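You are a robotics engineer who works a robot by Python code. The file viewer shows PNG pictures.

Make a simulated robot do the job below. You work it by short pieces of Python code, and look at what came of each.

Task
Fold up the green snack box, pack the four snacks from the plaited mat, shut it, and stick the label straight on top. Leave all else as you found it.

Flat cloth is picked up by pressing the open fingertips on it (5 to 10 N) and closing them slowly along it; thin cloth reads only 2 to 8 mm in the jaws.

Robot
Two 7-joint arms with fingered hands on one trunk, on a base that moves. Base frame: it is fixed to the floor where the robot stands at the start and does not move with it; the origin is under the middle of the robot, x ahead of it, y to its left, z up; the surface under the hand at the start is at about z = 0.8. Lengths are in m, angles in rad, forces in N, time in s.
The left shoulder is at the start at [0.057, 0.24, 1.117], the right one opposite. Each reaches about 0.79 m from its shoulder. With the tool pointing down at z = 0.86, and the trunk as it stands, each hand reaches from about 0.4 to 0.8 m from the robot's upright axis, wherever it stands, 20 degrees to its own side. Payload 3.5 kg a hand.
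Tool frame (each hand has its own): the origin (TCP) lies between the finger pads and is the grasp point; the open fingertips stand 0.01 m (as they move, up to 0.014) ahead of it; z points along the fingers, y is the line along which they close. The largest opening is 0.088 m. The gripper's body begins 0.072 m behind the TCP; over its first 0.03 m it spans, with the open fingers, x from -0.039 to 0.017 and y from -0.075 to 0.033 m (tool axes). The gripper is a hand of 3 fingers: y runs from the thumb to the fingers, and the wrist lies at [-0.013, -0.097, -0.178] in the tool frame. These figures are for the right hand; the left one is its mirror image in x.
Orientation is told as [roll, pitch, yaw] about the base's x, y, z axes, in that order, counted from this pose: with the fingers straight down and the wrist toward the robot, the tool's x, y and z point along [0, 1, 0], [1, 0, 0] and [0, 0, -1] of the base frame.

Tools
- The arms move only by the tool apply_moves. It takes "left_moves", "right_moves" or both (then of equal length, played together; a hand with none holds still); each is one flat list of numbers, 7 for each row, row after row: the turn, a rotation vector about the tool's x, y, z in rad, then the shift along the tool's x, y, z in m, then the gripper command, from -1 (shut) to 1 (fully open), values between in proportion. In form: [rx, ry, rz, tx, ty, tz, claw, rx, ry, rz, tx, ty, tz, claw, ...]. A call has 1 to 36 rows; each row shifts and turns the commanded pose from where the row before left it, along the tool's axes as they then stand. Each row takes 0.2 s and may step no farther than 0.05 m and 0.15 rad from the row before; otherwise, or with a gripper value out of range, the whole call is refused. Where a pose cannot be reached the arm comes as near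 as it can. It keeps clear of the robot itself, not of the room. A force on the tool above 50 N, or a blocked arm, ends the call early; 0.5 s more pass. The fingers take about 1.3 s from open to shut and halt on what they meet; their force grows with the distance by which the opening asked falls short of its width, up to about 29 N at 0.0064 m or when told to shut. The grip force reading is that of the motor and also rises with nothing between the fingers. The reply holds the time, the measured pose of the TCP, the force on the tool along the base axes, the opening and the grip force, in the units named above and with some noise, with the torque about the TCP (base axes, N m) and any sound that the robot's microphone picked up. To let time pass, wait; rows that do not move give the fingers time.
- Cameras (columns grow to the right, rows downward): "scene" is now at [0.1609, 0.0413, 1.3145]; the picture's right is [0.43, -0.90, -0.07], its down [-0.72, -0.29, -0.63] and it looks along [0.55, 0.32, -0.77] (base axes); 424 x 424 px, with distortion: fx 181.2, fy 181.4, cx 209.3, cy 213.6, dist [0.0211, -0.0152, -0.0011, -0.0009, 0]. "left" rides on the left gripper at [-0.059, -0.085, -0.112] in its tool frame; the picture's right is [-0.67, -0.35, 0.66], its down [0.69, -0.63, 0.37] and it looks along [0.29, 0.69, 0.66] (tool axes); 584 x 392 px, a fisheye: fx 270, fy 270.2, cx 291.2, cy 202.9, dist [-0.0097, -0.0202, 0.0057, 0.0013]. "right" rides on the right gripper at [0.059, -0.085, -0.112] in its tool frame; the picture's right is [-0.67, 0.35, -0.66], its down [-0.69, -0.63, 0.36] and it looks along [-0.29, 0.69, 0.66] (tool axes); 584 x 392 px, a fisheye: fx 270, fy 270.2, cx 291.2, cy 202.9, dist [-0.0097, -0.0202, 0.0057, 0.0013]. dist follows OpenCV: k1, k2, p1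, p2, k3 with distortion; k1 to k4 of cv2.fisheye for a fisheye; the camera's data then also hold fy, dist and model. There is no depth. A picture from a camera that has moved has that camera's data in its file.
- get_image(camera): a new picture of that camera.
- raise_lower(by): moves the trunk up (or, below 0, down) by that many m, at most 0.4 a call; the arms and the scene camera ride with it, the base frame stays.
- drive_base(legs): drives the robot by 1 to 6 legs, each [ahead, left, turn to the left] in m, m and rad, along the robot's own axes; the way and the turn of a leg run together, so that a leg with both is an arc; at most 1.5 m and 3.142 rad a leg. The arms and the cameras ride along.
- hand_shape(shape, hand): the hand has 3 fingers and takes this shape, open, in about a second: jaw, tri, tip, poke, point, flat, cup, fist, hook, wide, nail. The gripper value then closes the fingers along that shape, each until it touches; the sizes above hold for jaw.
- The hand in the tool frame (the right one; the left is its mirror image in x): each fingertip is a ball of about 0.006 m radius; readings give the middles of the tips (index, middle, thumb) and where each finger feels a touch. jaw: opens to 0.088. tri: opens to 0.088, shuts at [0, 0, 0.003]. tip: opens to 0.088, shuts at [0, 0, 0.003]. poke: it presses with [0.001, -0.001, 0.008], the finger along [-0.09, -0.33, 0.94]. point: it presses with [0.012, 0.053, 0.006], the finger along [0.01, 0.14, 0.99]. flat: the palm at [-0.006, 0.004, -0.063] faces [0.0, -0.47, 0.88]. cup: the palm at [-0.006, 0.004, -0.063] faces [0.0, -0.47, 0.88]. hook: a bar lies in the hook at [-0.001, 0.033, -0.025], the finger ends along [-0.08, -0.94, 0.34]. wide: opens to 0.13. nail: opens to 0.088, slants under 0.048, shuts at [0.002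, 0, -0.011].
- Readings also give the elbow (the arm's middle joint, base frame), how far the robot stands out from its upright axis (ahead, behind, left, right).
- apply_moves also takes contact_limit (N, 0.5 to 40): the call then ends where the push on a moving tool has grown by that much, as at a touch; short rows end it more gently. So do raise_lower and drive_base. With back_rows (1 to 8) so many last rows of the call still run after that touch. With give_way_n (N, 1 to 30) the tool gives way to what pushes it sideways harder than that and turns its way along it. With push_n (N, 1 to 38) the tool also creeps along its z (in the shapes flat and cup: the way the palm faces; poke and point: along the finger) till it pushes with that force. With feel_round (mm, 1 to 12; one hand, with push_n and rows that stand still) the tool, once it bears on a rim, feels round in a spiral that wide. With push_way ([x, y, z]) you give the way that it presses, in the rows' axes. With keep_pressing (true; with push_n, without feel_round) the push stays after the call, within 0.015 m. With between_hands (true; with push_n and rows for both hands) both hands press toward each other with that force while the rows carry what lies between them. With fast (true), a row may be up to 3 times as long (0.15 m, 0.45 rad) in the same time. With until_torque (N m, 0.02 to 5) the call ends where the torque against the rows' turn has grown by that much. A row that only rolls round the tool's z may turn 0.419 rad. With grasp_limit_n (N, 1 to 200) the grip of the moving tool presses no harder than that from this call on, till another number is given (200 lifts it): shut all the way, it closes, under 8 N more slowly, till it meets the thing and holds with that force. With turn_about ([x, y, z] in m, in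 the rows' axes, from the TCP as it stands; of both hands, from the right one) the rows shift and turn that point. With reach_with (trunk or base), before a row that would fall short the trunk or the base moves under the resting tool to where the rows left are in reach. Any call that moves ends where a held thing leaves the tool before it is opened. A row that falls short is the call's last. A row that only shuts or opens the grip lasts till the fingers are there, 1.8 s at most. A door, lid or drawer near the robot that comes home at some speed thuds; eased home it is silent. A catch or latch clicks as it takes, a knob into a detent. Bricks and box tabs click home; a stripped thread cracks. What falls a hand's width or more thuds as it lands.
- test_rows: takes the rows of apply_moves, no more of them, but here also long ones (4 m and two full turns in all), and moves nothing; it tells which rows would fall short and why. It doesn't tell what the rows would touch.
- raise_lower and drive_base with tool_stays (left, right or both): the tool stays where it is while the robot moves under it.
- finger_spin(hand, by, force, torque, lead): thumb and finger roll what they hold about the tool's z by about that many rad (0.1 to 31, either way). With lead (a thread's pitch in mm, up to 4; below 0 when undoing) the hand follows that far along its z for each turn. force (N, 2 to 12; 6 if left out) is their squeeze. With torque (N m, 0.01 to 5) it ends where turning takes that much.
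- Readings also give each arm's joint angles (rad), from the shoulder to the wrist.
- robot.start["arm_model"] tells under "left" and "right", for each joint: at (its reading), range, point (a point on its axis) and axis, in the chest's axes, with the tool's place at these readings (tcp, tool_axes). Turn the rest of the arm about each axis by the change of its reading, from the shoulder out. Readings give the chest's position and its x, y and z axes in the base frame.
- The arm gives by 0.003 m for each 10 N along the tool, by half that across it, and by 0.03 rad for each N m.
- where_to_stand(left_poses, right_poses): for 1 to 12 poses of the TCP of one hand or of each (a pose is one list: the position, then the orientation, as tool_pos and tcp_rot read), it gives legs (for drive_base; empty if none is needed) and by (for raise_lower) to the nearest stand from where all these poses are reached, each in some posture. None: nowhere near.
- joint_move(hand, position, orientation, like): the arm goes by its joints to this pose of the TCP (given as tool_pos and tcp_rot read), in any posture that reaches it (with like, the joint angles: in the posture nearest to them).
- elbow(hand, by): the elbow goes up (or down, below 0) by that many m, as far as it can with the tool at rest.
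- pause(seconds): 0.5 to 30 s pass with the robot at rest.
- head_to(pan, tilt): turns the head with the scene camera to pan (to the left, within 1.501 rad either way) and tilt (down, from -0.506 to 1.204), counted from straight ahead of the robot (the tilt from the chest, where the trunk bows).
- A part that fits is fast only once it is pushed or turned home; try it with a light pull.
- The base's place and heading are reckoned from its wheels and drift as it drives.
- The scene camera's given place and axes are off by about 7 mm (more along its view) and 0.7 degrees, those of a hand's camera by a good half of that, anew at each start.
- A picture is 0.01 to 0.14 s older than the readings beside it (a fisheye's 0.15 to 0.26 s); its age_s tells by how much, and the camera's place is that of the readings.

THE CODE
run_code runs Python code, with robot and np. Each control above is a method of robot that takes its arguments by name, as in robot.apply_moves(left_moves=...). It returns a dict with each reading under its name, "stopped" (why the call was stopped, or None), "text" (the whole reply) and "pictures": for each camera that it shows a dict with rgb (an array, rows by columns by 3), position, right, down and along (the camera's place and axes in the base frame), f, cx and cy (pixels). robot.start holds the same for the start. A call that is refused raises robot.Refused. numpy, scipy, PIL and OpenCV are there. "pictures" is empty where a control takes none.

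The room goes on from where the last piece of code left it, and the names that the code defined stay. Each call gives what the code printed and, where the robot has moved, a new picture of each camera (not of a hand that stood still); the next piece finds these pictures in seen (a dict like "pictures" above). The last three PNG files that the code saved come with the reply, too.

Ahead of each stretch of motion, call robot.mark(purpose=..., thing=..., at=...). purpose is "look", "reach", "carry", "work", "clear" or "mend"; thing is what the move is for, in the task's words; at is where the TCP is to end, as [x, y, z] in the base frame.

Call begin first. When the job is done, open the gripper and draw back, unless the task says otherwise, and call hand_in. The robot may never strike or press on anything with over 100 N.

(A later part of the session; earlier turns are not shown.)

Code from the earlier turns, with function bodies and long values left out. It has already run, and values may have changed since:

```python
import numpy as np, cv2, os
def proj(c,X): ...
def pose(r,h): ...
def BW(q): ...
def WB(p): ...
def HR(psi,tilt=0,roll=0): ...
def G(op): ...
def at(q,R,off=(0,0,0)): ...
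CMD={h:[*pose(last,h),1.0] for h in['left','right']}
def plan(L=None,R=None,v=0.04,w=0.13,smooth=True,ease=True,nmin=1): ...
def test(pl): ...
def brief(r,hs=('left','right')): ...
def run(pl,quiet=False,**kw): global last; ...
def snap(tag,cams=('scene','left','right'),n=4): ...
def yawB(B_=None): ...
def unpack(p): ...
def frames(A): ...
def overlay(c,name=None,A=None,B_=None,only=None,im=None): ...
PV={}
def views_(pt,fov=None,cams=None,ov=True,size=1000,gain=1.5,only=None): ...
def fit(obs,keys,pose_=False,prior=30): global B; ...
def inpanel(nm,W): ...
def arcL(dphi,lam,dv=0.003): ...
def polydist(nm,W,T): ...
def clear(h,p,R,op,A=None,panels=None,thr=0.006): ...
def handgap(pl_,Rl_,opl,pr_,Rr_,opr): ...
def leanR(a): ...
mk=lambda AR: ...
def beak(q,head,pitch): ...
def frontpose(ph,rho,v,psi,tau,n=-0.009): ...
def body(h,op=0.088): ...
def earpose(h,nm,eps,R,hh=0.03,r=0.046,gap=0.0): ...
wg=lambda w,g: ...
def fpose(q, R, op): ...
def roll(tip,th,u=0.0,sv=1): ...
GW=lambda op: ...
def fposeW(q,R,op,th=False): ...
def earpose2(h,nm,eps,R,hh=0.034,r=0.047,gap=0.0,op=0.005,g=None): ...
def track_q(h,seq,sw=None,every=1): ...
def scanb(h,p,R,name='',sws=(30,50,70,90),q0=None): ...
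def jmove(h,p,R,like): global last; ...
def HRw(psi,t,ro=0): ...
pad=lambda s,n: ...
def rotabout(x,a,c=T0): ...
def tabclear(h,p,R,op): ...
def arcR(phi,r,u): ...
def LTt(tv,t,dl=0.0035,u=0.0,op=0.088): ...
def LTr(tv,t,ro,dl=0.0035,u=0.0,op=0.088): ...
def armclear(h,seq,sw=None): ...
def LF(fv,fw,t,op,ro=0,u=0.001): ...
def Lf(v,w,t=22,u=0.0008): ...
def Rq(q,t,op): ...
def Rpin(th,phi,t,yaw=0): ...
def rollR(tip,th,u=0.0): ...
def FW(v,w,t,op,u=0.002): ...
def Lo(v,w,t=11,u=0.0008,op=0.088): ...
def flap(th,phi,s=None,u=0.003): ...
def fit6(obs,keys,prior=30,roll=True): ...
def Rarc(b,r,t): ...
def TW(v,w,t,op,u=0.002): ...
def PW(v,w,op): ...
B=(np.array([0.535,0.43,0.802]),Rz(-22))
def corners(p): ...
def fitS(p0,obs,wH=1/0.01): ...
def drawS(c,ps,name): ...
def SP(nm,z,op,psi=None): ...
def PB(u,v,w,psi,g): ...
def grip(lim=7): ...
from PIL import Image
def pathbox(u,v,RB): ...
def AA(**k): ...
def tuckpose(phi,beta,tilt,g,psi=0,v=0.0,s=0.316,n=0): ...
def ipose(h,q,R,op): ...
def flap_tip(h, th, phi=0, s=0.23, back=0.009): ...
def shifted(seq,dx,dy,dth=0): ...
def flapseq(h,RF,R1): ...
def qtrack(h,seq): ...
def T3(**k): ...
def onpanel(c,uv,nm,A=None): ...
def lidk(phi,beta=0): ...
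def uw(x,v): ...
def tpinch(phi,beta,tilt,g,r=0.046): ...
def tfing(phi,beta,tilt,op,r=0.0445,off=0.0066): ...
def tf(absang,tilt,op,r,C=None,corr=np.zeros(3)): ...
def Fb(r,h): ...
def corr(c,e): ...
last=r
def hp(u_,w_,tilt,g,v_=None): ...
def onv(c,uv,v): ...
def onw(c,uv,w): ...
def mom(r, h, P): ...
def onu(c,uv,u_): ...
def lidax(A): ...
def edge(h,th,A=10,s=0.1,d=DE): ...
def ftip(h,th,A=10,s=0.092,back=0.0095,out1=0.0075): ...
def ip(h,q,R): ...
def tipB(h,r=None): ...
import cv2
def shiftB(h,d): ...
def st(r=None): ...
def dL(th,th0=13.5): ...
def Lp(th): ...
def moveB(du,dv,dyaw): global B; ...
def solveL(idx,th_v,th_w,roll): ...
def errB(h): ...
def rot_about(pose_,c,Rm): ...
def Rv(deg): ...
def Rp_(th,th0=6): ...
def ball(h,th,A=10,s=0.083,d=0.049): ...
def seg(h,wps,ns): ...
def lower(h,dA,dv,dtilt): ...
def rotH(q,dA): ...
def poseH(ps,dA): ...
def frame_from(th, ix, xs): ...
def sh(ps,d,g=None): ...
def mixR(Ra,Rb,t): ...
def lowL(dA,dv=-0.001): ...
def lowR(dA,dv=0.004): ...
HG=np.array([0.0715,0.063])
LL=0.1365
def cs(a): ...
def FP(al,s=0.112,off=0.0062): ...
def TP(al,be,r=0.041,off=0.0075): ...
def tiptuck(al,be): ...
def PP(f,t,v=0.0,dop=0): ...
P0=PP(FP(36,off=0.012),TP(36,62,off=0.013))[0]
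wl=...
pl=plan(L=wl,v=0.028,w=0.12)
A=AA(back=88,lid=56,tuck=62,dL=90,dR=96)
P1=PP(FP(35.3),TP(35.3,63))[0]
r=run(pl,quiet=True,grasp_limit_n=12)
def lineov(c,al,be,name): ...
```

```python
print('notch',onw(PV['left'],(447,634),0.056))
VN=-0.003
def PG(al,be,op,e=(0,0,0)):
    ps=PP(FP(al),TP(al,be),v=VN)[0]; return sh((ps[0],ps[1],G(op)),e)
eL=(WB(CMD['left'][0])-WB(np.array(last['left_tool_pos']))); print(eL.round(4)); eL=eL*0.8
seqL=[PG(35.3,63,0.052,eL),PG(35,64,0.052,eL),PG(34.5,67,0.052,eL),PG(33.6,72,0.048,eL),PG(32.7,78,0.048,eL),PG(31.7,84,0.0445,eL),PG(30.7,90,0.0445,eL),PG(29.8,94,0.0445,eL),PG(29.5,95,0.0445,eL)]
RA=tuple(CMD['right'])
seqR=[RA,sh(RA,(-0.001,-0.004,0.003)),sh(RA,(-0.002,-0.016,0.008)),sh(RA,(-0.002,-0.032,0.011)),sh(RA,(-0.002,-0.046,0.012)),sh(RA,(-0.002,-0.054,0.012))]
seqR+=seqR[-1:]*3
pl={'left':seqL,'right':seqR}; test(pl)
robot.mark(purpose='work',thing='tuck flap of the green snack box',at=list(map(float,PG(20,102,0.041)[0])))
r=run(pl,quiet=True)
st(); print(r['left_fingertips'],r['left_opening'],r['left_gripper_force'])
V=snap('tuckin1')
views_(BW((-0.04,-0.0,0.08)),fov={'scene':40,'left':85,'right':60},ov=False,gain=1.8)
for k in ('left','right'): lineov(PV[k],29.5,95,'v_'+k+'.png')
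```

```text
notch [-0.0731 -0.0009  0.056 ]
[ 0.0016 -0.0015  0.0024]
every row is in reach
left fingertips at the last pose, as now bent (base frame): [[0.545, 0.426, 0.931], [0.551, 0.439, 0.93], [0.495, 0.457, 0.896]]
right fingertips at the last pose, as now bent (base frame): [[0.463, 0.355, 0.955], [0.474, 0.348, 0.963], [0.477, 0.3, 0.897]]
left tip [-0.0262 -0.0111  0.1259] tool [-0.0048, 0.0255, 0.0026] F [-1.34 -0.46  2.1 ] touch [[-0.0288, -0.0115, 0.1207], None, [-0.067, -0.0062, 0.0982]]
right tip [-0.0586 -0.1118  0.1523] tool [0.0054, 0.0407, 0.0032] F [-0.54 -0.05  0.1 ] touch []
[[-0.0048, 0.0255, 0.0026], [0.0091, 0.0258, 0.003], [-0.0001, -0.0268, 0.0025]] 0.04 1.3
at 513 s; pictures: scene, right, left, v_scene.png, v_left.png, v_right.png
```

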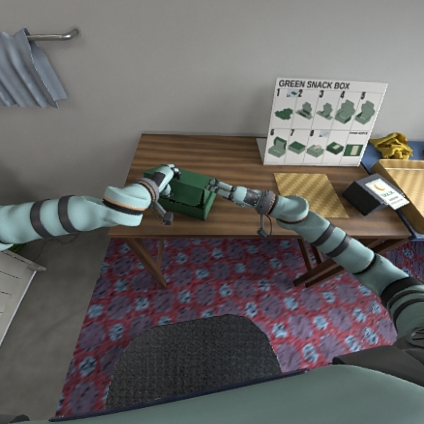

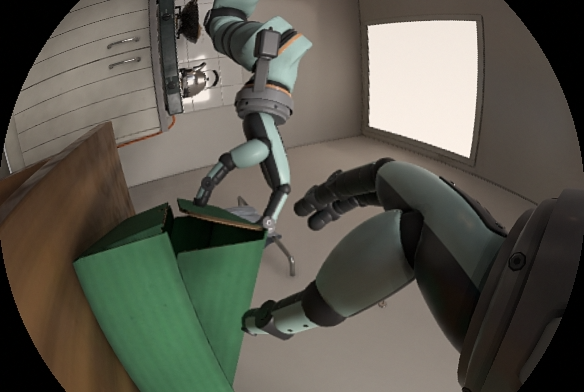

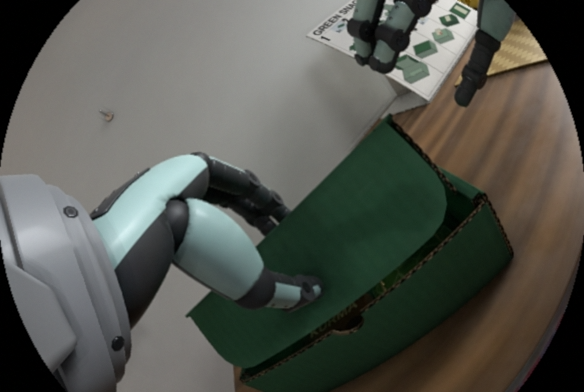

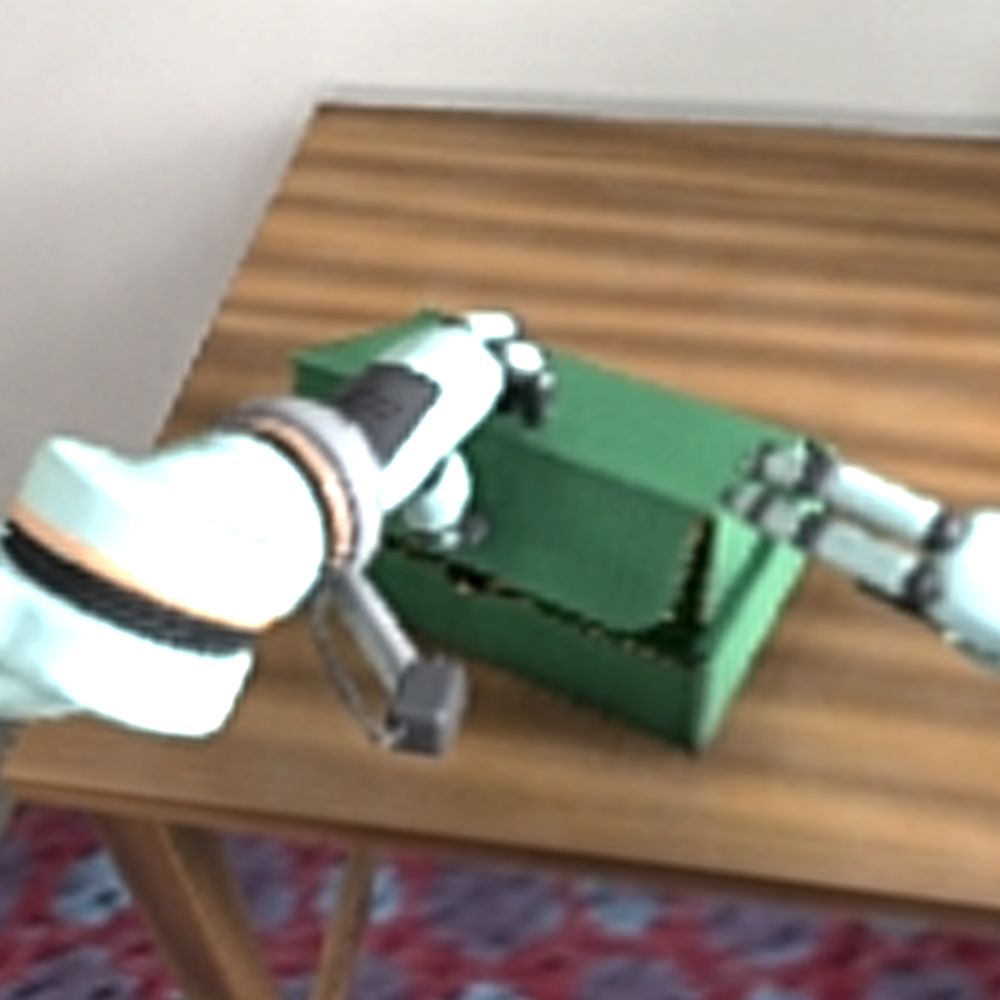

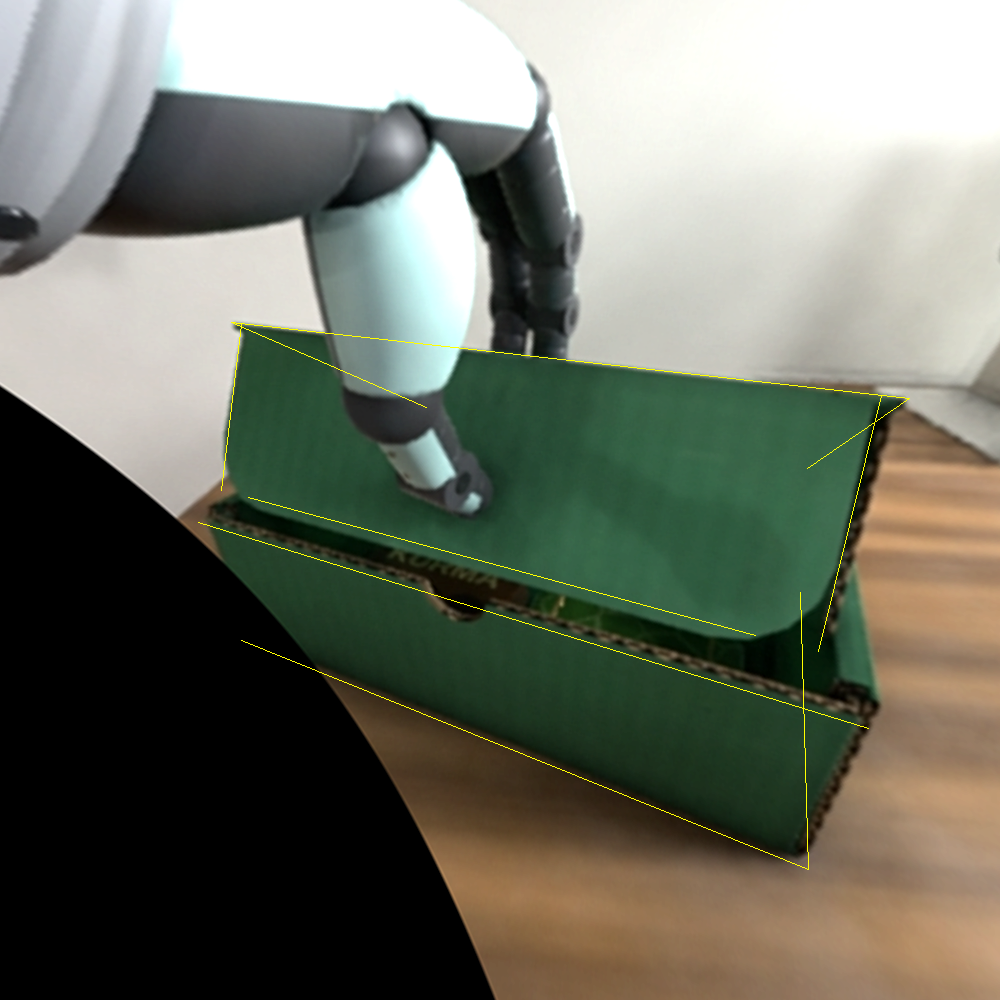

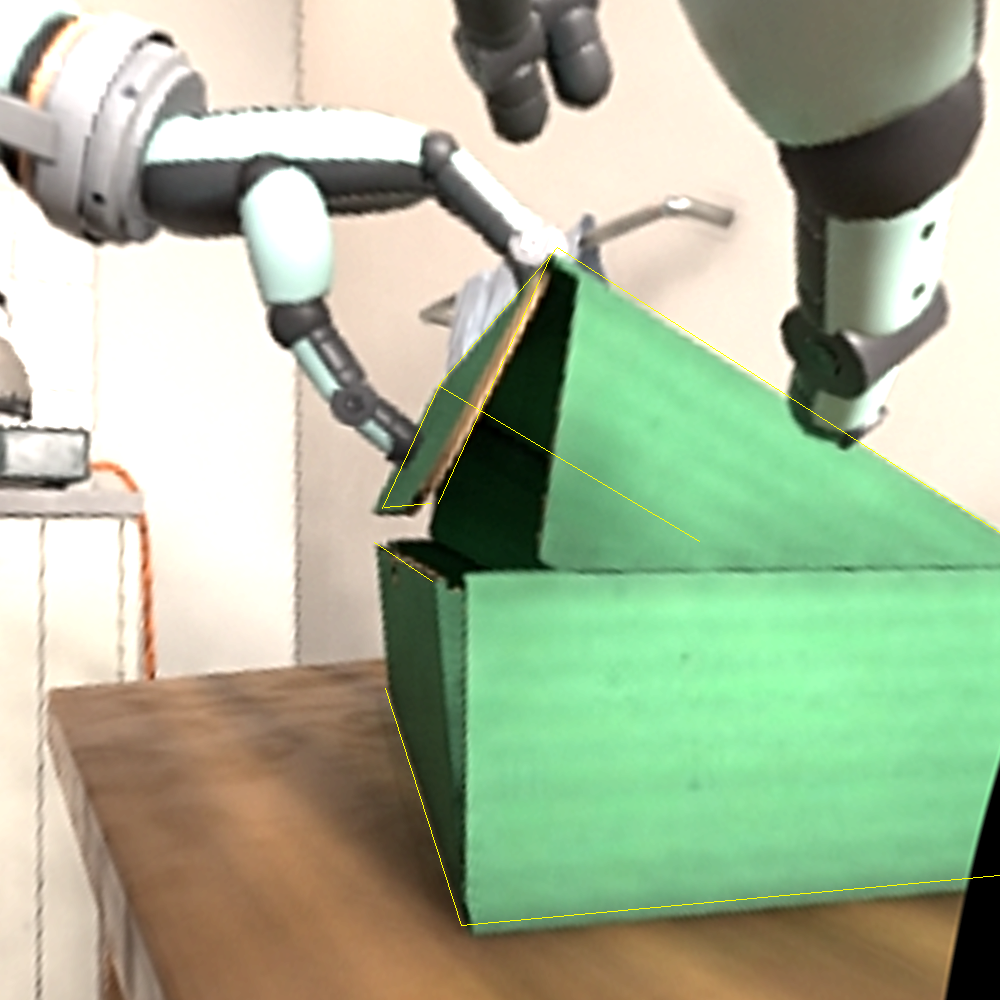

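```python
def tipsB(h):
    p,R=pose(last,h)[:2]; return [WB(p+R@np.array(t)) for t in last[h+'_fingertips']]
print(np.round(tipsB('left'),4))
def stepP(base,df,dt,op,dv=0):
    # move fingers by df, thumb by dt (u,w) from the measured state, as a change of the commanded pose
    ti=base['tips']; f=((ti[0]+ti[1])/2)[[0,2]]; t=ti[2][[0,2]]
    f2,t2=f+np.array(df),t+np.array(dt)
    a0=np.degrees(np.arctan2(*(f-t)[::-1])); a1=np.degrees(np.arctan2(*(f2-t2)[::-1]))
    c=BW(uw((f+t)/2,ti[2][1])); ps=rot_about(base['cmd'],c,Rv(-(a1-a0)))
    d=(f2+t2)/2-(f+t)/2
    return sh((ps[0],ps[1],G(op)),(d[0],dv,d[1])),round(np.linalg.norm(f2-t2)-np.linalg.norm(f-t),4),round(a1,1)
base={'tips':tipsB('left'),'cmd':tuple(CMD['left'])}
a=stepP(base,(-0.0005,-0.001),(0.0035,-0.003),0.040,0.001); b=stepP(base,(-0.001,-0.002),(0.007,-0.006),0.040,0.002)
print(a[1:],b[1:],B[1].T@b[0][1][:,1])
r=run({'left':[a[0],b[0],b[0]]},quiet=True)
st(); print(r['left_fingertips'],r['left_opening'],r['left_gripper_force'])
V=snap('tuckin2')
views_(BW((-0.06,-0.0,0.075)),fov={'scene':40,'left':85,'right':40},ov=False,gain=1.8)
for k in ('left','right'): lineov(PV[k],28,103,'v_'+k+'.png')
```

```text
[[-0.0262 -0.0111  0.1259]
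 [-0.0257  0.0028  0.1256]
 [-0.0712 -0.0065  0.0993]]
(np.float64(-0.0023), np.float64(34.6)) (np.float64(-0.0043), np.float64(39.3)) [ 0.7806 -0.0019  0.625 ]
left tip [-0.0262 -0.0103  0.1231] tool [-0.0048, 0.0255, 0.0026] F [-1.57 -0.02  1.7 ] touch [None, None, [-0.062, -0.0045, 0.0865]]
right tip [-0.0586 -0.1119  0.1523] tool [0.0054, 0.0407, 0.0032] F [-0.22 -0.67  0.5 ] touch []
[[-0.0048, 0.0255, 0.0026], [0.0091, 0.0258, 0.003], [-0.0001, -0.0268, 0.0025]] 0.0396 0.0
at 514 s; pictures: scene, left, v_scene.png, v_left.png, v_right.png
```

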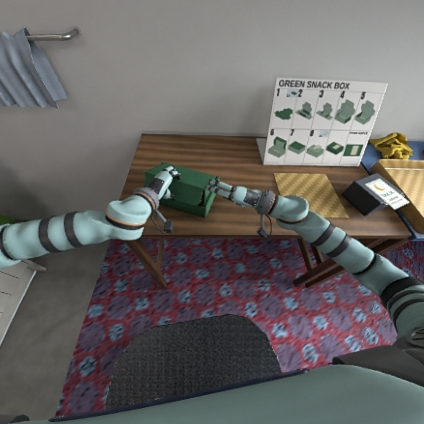

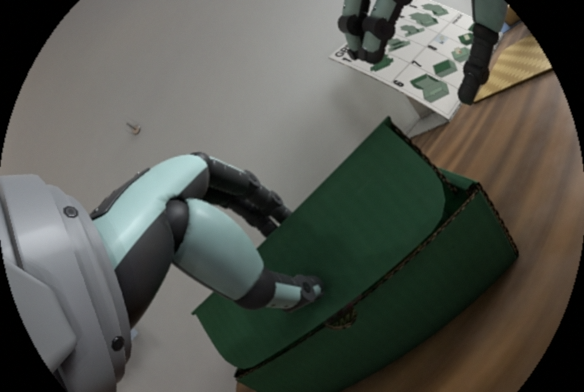

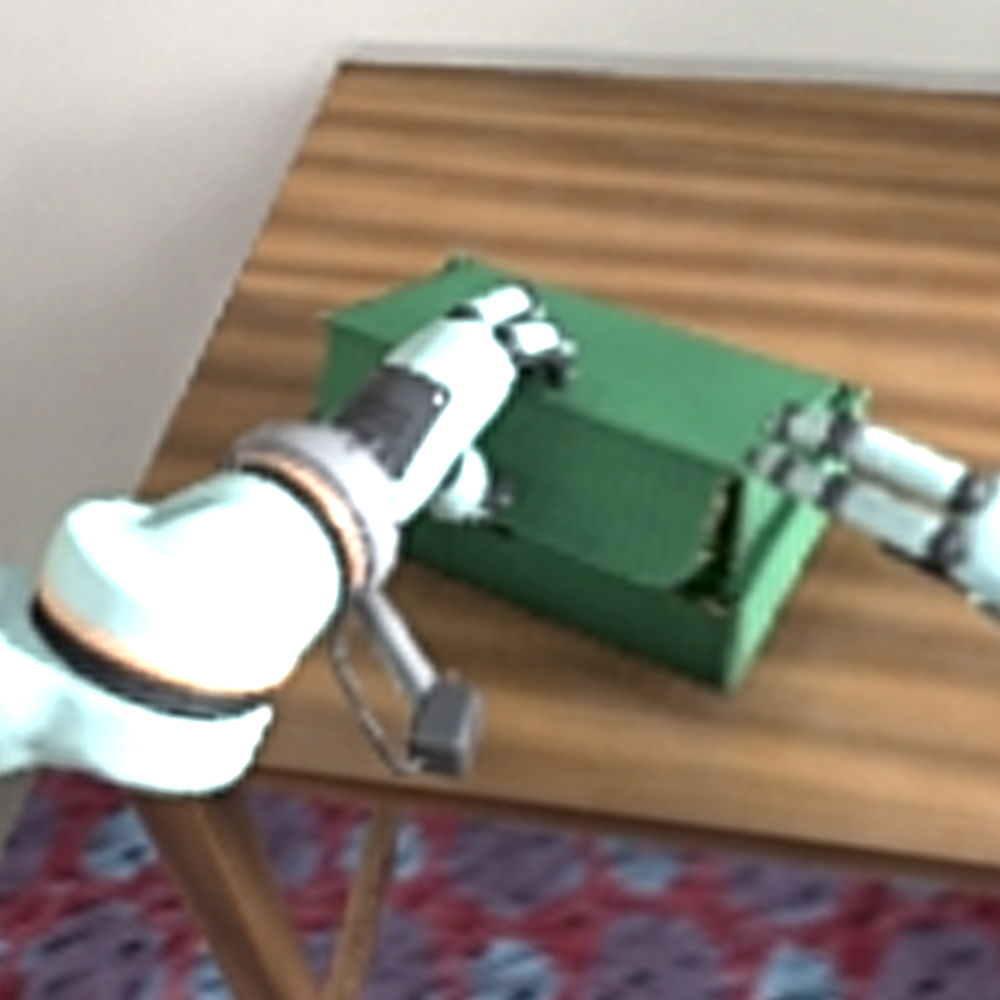

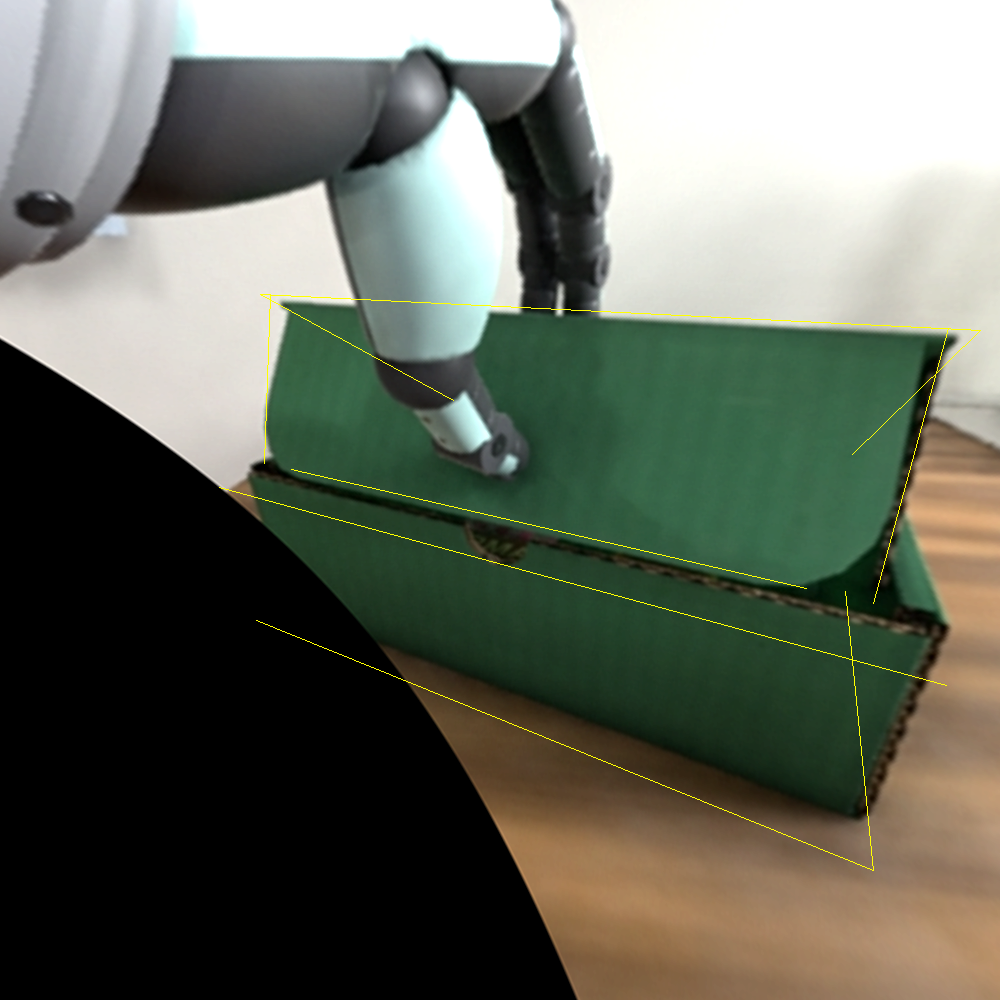

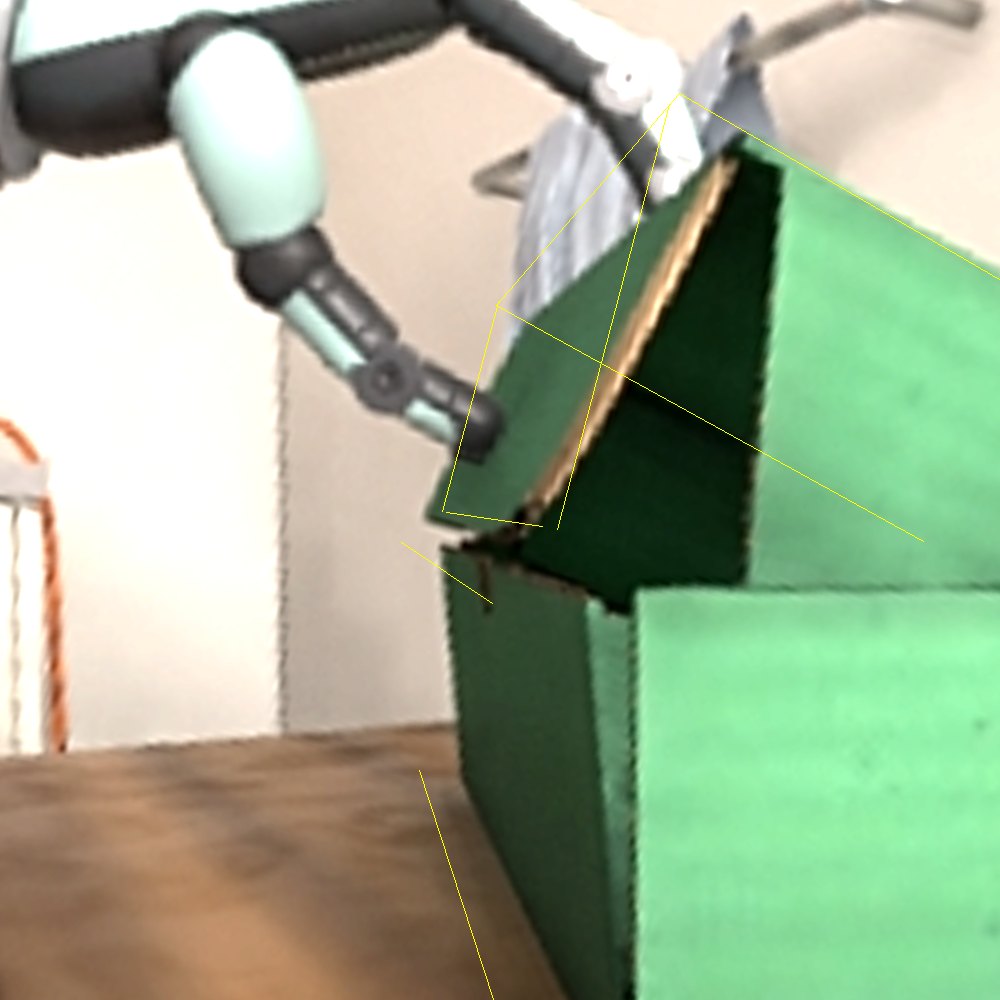

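```python
print('bottom R',T3(left=(858,816),right=(628,999)) , onw(PV['left'],(858,816),-0.002), onw(PV['left'],(480,690),-0.002))
print('front top L',T3(left=(250,472),right=(443,549)),'front top R',T3(left=(925,632),right=(587,600)))
print('ridge R',T3(left=(956,340),right=(745,142)),'ridge L',T3(left=(281,302),right=(520,338)))
print('tip L',T3(left=(290,473),right=(430,518)), 'tip R',T3(left=(800,587),right=(500,535)))
print('tuck side',onv(PV['right'],(733,162),-0.093),onv(PV['right'],(580,440),-0.093),'lid',onv(PV['right'],(790,168),-0.099),onv(PV['right'],(995,265),-0.099))
print('notch',onw(PV['left'],(502,562),0.051))
```

```text
bottom R (array([-0.0598, -0.1045,  0.0116]), array([16.5449, 32.4047])) [-0.0522 -0.1081 -0.002 ] [-0.0589  0.0086 -0.002 ]
front top L (array([-0.0617,  0.1064,  0.0628]), array([5.0778, 7.0098])) front top R (array([-0.0613, -0.1041,  0.0644]), array([ 6.8598, 12.185 ]))
ridge R (array([-0.0398, -0.0964,  0.1228]), array([6.605 , 9.4313])) ridge L (array([-0.0416,  0.0982,  0.1213]), array([ 8.7078, 11.2178]))
tip L (array([-0.0678,  0.0768,  0.071 ]), array([2.8957, 3.91  ])) tip R (array([-0.0687, -0.0783,  0.072 ]), array([ 8.5576, 13.4464]))
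tuck side [-0.0405 -0.093   0.1198] [-0.0609 -0.093   0.0831] lid [-0.0348 -0.099   0.1178] [-0.0071 -0.099   0.1059]
notch [-0.0552  0.0018  0.051 ]
at 514 s; pictures: none, as the robot has not moved
```

```python
moveB(0.013,0.0,0)
print(B[0],yawB()); st()
opB=0.06
RBk=HR(88,8,8)
def bk(u_,w_=0.044,v_=-0.025): return (at((u_,v_,w_),RBk,(0,0,0.003)),RBk,GW(opB))
p,R,g=CMD['right']
wr=[(BW((-0.005,-0.165,0.135)),mixR(R,RBk,0.3),g),(BW((0.06,-0.135,0.125)),mixR(R,RBk,0.7),GW(opB)),bk(0.098,0.09,-0.06),bk(0.096,0.05,-0.027),bk(0.088)]
pl=plan(R=wr,v=0.03,w=0.12); test(pl); track_q('right',pl['right'],every=3)
A=AA(back=88,lid=67,tuck=86,dL=90,dR=90)
print([clear('right',p,R,opB,A=A,thr=0.008) for p,R,g in pl['right']])
print([handgap(CMD['left'][0],CMD['left'][1],0.04,p,R,opB) for p,R,g in pl['right']][::3])
print([WB(bk(0.08)[0]+RBk@np.array(t)).round(4) for t in [(0.005,0.036,0.003),(-0.009,0.036,0.003),(0,-0.036,0.003)]])
```

```text
[0.5771 0.4217 0.802 ] -27.118724194466107
left tip [-0.0392 -0.0103  0.1231] tool [-0.0048, 0.0255, 0.0026] F [-1.57 -0.02  1.7 ] touch [None, None, [-0.075, -0.0045, 0.0865]]
right tip [-0.0716 -0.1119  0.1523] tool [0.0054, 0.0407, 0.0032] F [-0.22 -0.67  0.5 ] touch []
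every row is in reach
right fingertips at the last pose, as now bent (base frame): [[0.66, 0.398, 0.85], [0.672, 0.391, 0.848], [0.623, 0.325, 0.838]]
0 [-0.045 -0.143  0.13 ] e0.000 [ 0.41  0.98 -0.71  2.29 -0.81 -0.02  1.16] wr [0.37 0.14 0.95] elb [ 0.22 -0.11  0.94]
3 [ 0.001 -0.163  0.135] e0.000 [ 0.92  1.34 -1.09  2.3  -0.39 -0.17  1.41] wr [0.41 0.11 1.01] elb [ 0.28 -0.14  1.08]
6 [ 0.053 -0.139  0.127] e0.000 [ 1.68  1.28 -1.78  2.05  0.03 -0.04  1.45] wr [0.49 0.13 1.05] elb [ 0.35 -0.09  1.18]
9 [ 0.095 -0.076  0.102] e0.000 [ 2.01  0.85 -2.19  1.58  0.17  0.3   1.64] wr [0.59 0.18 1.06] elb [0.42 0.03 1.23]
12 [ 0.095 -0.026  0.051] e0.000 [ 1.92  0.6  -2.21  1.3   0.19  0.38  1.69] wr [0.62 0.23 1.01] elb [0.44 0.09 1.19]
13 [ 0.088 -0.025  0.047] e0.000 [ 1.92  0.6  -2.21  1.32  0.2   0.35  1.7 ] wr [0.62 0.24 1.01] elb [0.44 0.09 1.19]
[[], [], [], [], [], [], [], [], [], [], [], [], [], ['idx/back 5', 'thumb/back 7', 'tIP/back 8', 'iDIP/back 5', 'iDIP/lid 5']]
['iMCP-idx 96', 'iPIP-idx 117', 'idx-idx 116', 'idx-iDIP 120', 'idx-iMCP 114']
[array([0.077 , 0.0108, 0.0497]), array([0.0908, 0.0103, 0.0477]), array([ 0.0781, -0.0606,  0.039 ])]
at 514 s; pictures: scene
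```

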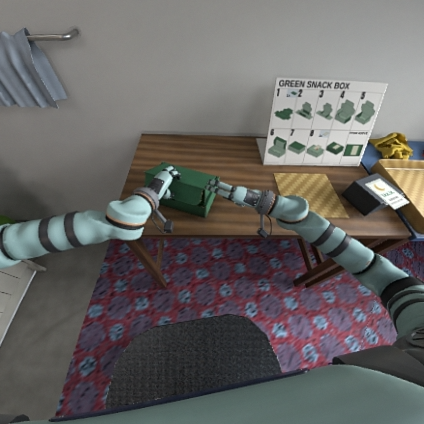

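```python
wr[-1]=bk(0.087); wr.append(bk(0.0825))
pl=plan(R=wr,v=0.028,w=0.12)
robot.mark(purpose='reach',thing='green snack box (steady its back wall)',at=list(map(float,wr[-1][0])))
r=run(pl,quiet=True); brief(r,('right',))
st()
V=snap('tuckin3')
views_(BW((-0.05,-0.0,0.075)),fov={'scene':40,'left':85,'right':100},ov=False,gain=1.8)
for k in ('left','right'): lineov(PV[k],25,86,'v_'+k+'.png')
```

```text
t 517.3 stopped: None {}
  right tcpB [ 0.0829 -0.0232  0.0448] err [ 1.   2.  -2.1] 0.005 F [ 0.1 -0.2  0.2] open 0.0607 0.0 elbow [0.356, 0.129, 1.0931]
    tipsB [[0.0794, 0.0145, 0.0461], [0.0938, 0.0129, 0.0451], [0.081, -0.0585, 0.0369]] q [1.548, 0.602, -1.578, 0.82, -0.876, 0.843, 1.995]
   > left_touch: [[-0.0047, 0.0204, 0.006], -, [-0.0005, -0.0265, 0.0093]]
   > right joints allow a turn about the tool's z of: [0.524, -0.175]
left tip [-0.0386 -0.0077  0.1234] tool [-0.0048, 0.0255, 0.0026] F [-2.54 -0.52  1.2 ] touch [[-0.0404, -0.0076, 0.1175], None, [-0.0745, -0.0033, 0.0852]]
right tip [0.0794 0.0145 0.0461] tool [0.0049, 0.0373, 0.0046] F [ 0.09 -0.18  0.2 ] touch []
at 517 s; pictures: scene, right, v_scene.png, v_left.png, v_right.png
```

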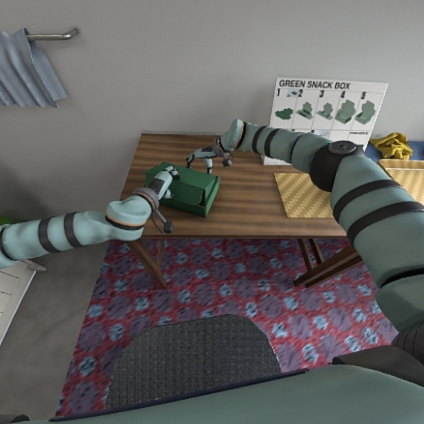

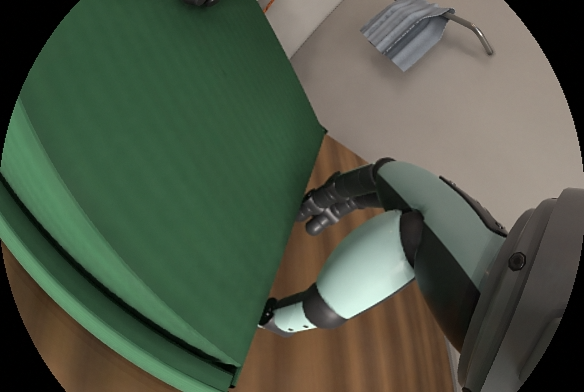

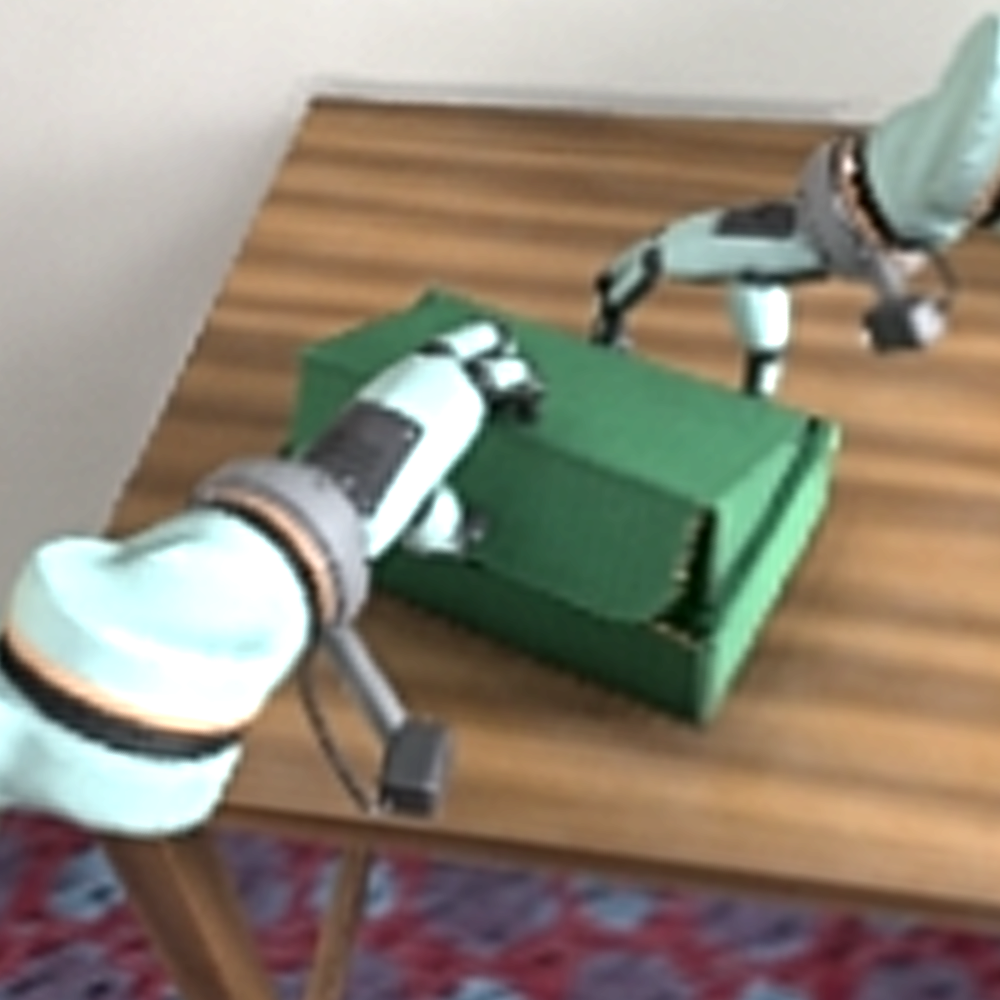

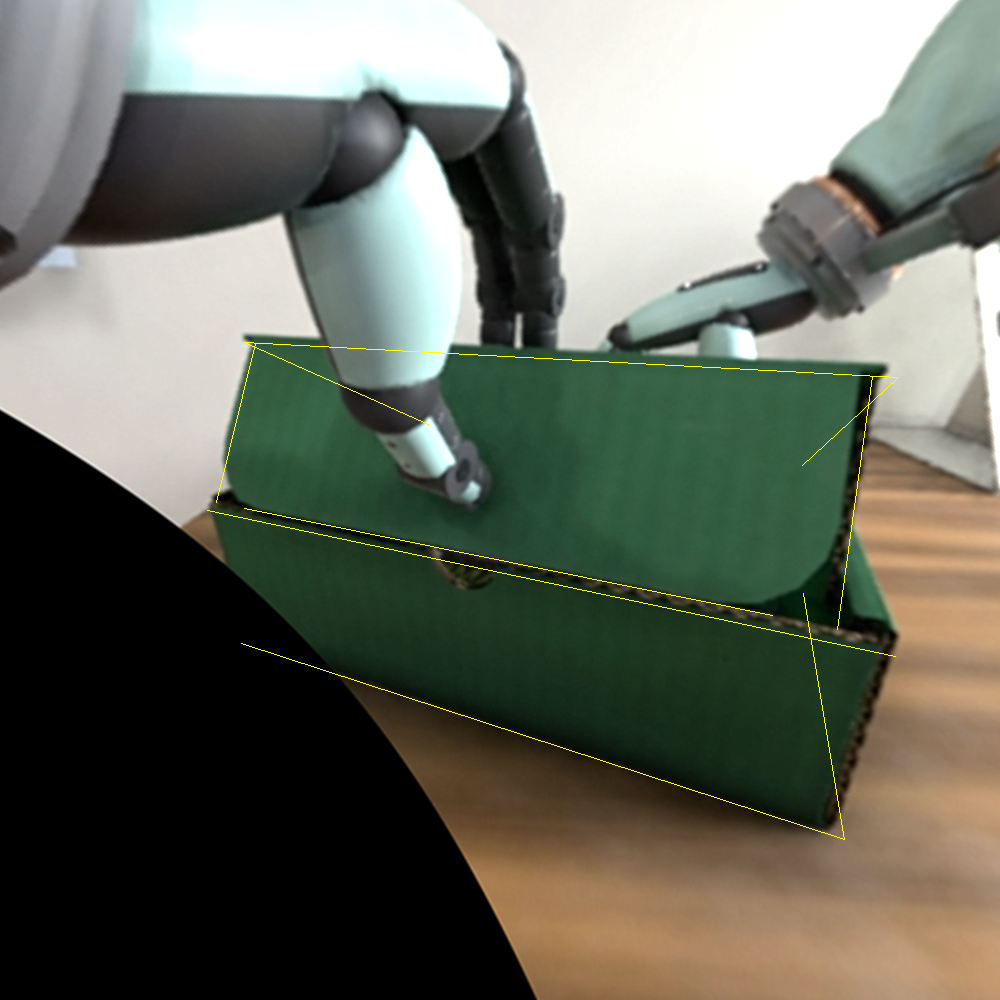

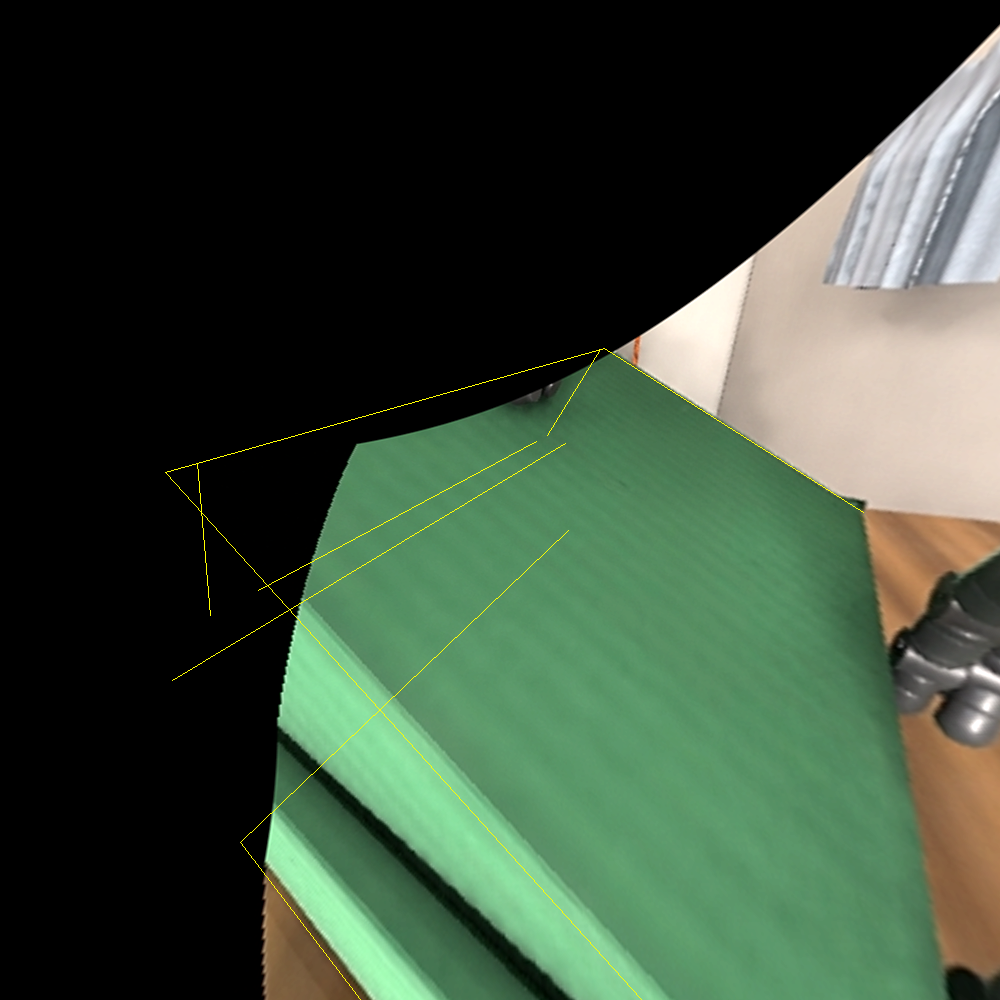

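```python
LA=tuple(CMD['left']); RA=tuple(CMD['right'])
robot.mark(purpose='work',thing='tuck flap of the green snack box',at=list(map(float,sh(LA,(0.011,0,-0.02))[0])))
pl={'left':[sh(LA,(0.0135*t,0,0.001*t)) for t in (0.1,0.35,0.6,0.85,1,1)],'right':[sh(RA,(-0.004*t,0,0)) for t in (0.4,0.8,1,1,1,1)]}
r=run(pl,quiet=True)
st(); print(np.round(tipsB('left'),4),r['left_opening'])
V=snap('tuckin4')
views_(BW((-0.05,-0.0,0.075)),fov={'scene':30,'left':85,'right':100},ov=False,gain=2.0)
for k in ('left',): lineov(PV[k],27,101,'v_'+k+'.png')
```

```text
left tip [-0.0273 -0.0097  0.1232] tool [-0.0062, 0.0232, 0.0037] F [-3.32  1.    0.6 ] touch [None, None, [-0.0623, -0.0031, 0.091]]
right tip [0.0775 0.0121 0.0469] tool [0.0049, 0.0367, 0.0028] F [ 2.95 -0.28 -0.9 ] touch [[0.0736, 0.0113, 0.0474], None, [0.073, -0.0607, 0.0365]]
[[-0.0273 -0.0097  0.1232]
 [-0.0257  0.0056  0.1254]
 [-0.0664 -0.0032  0.0933]] 0.0392
at 519 s; pictures: scene, left, v_scene.png, v_right.png, v_left.png
```

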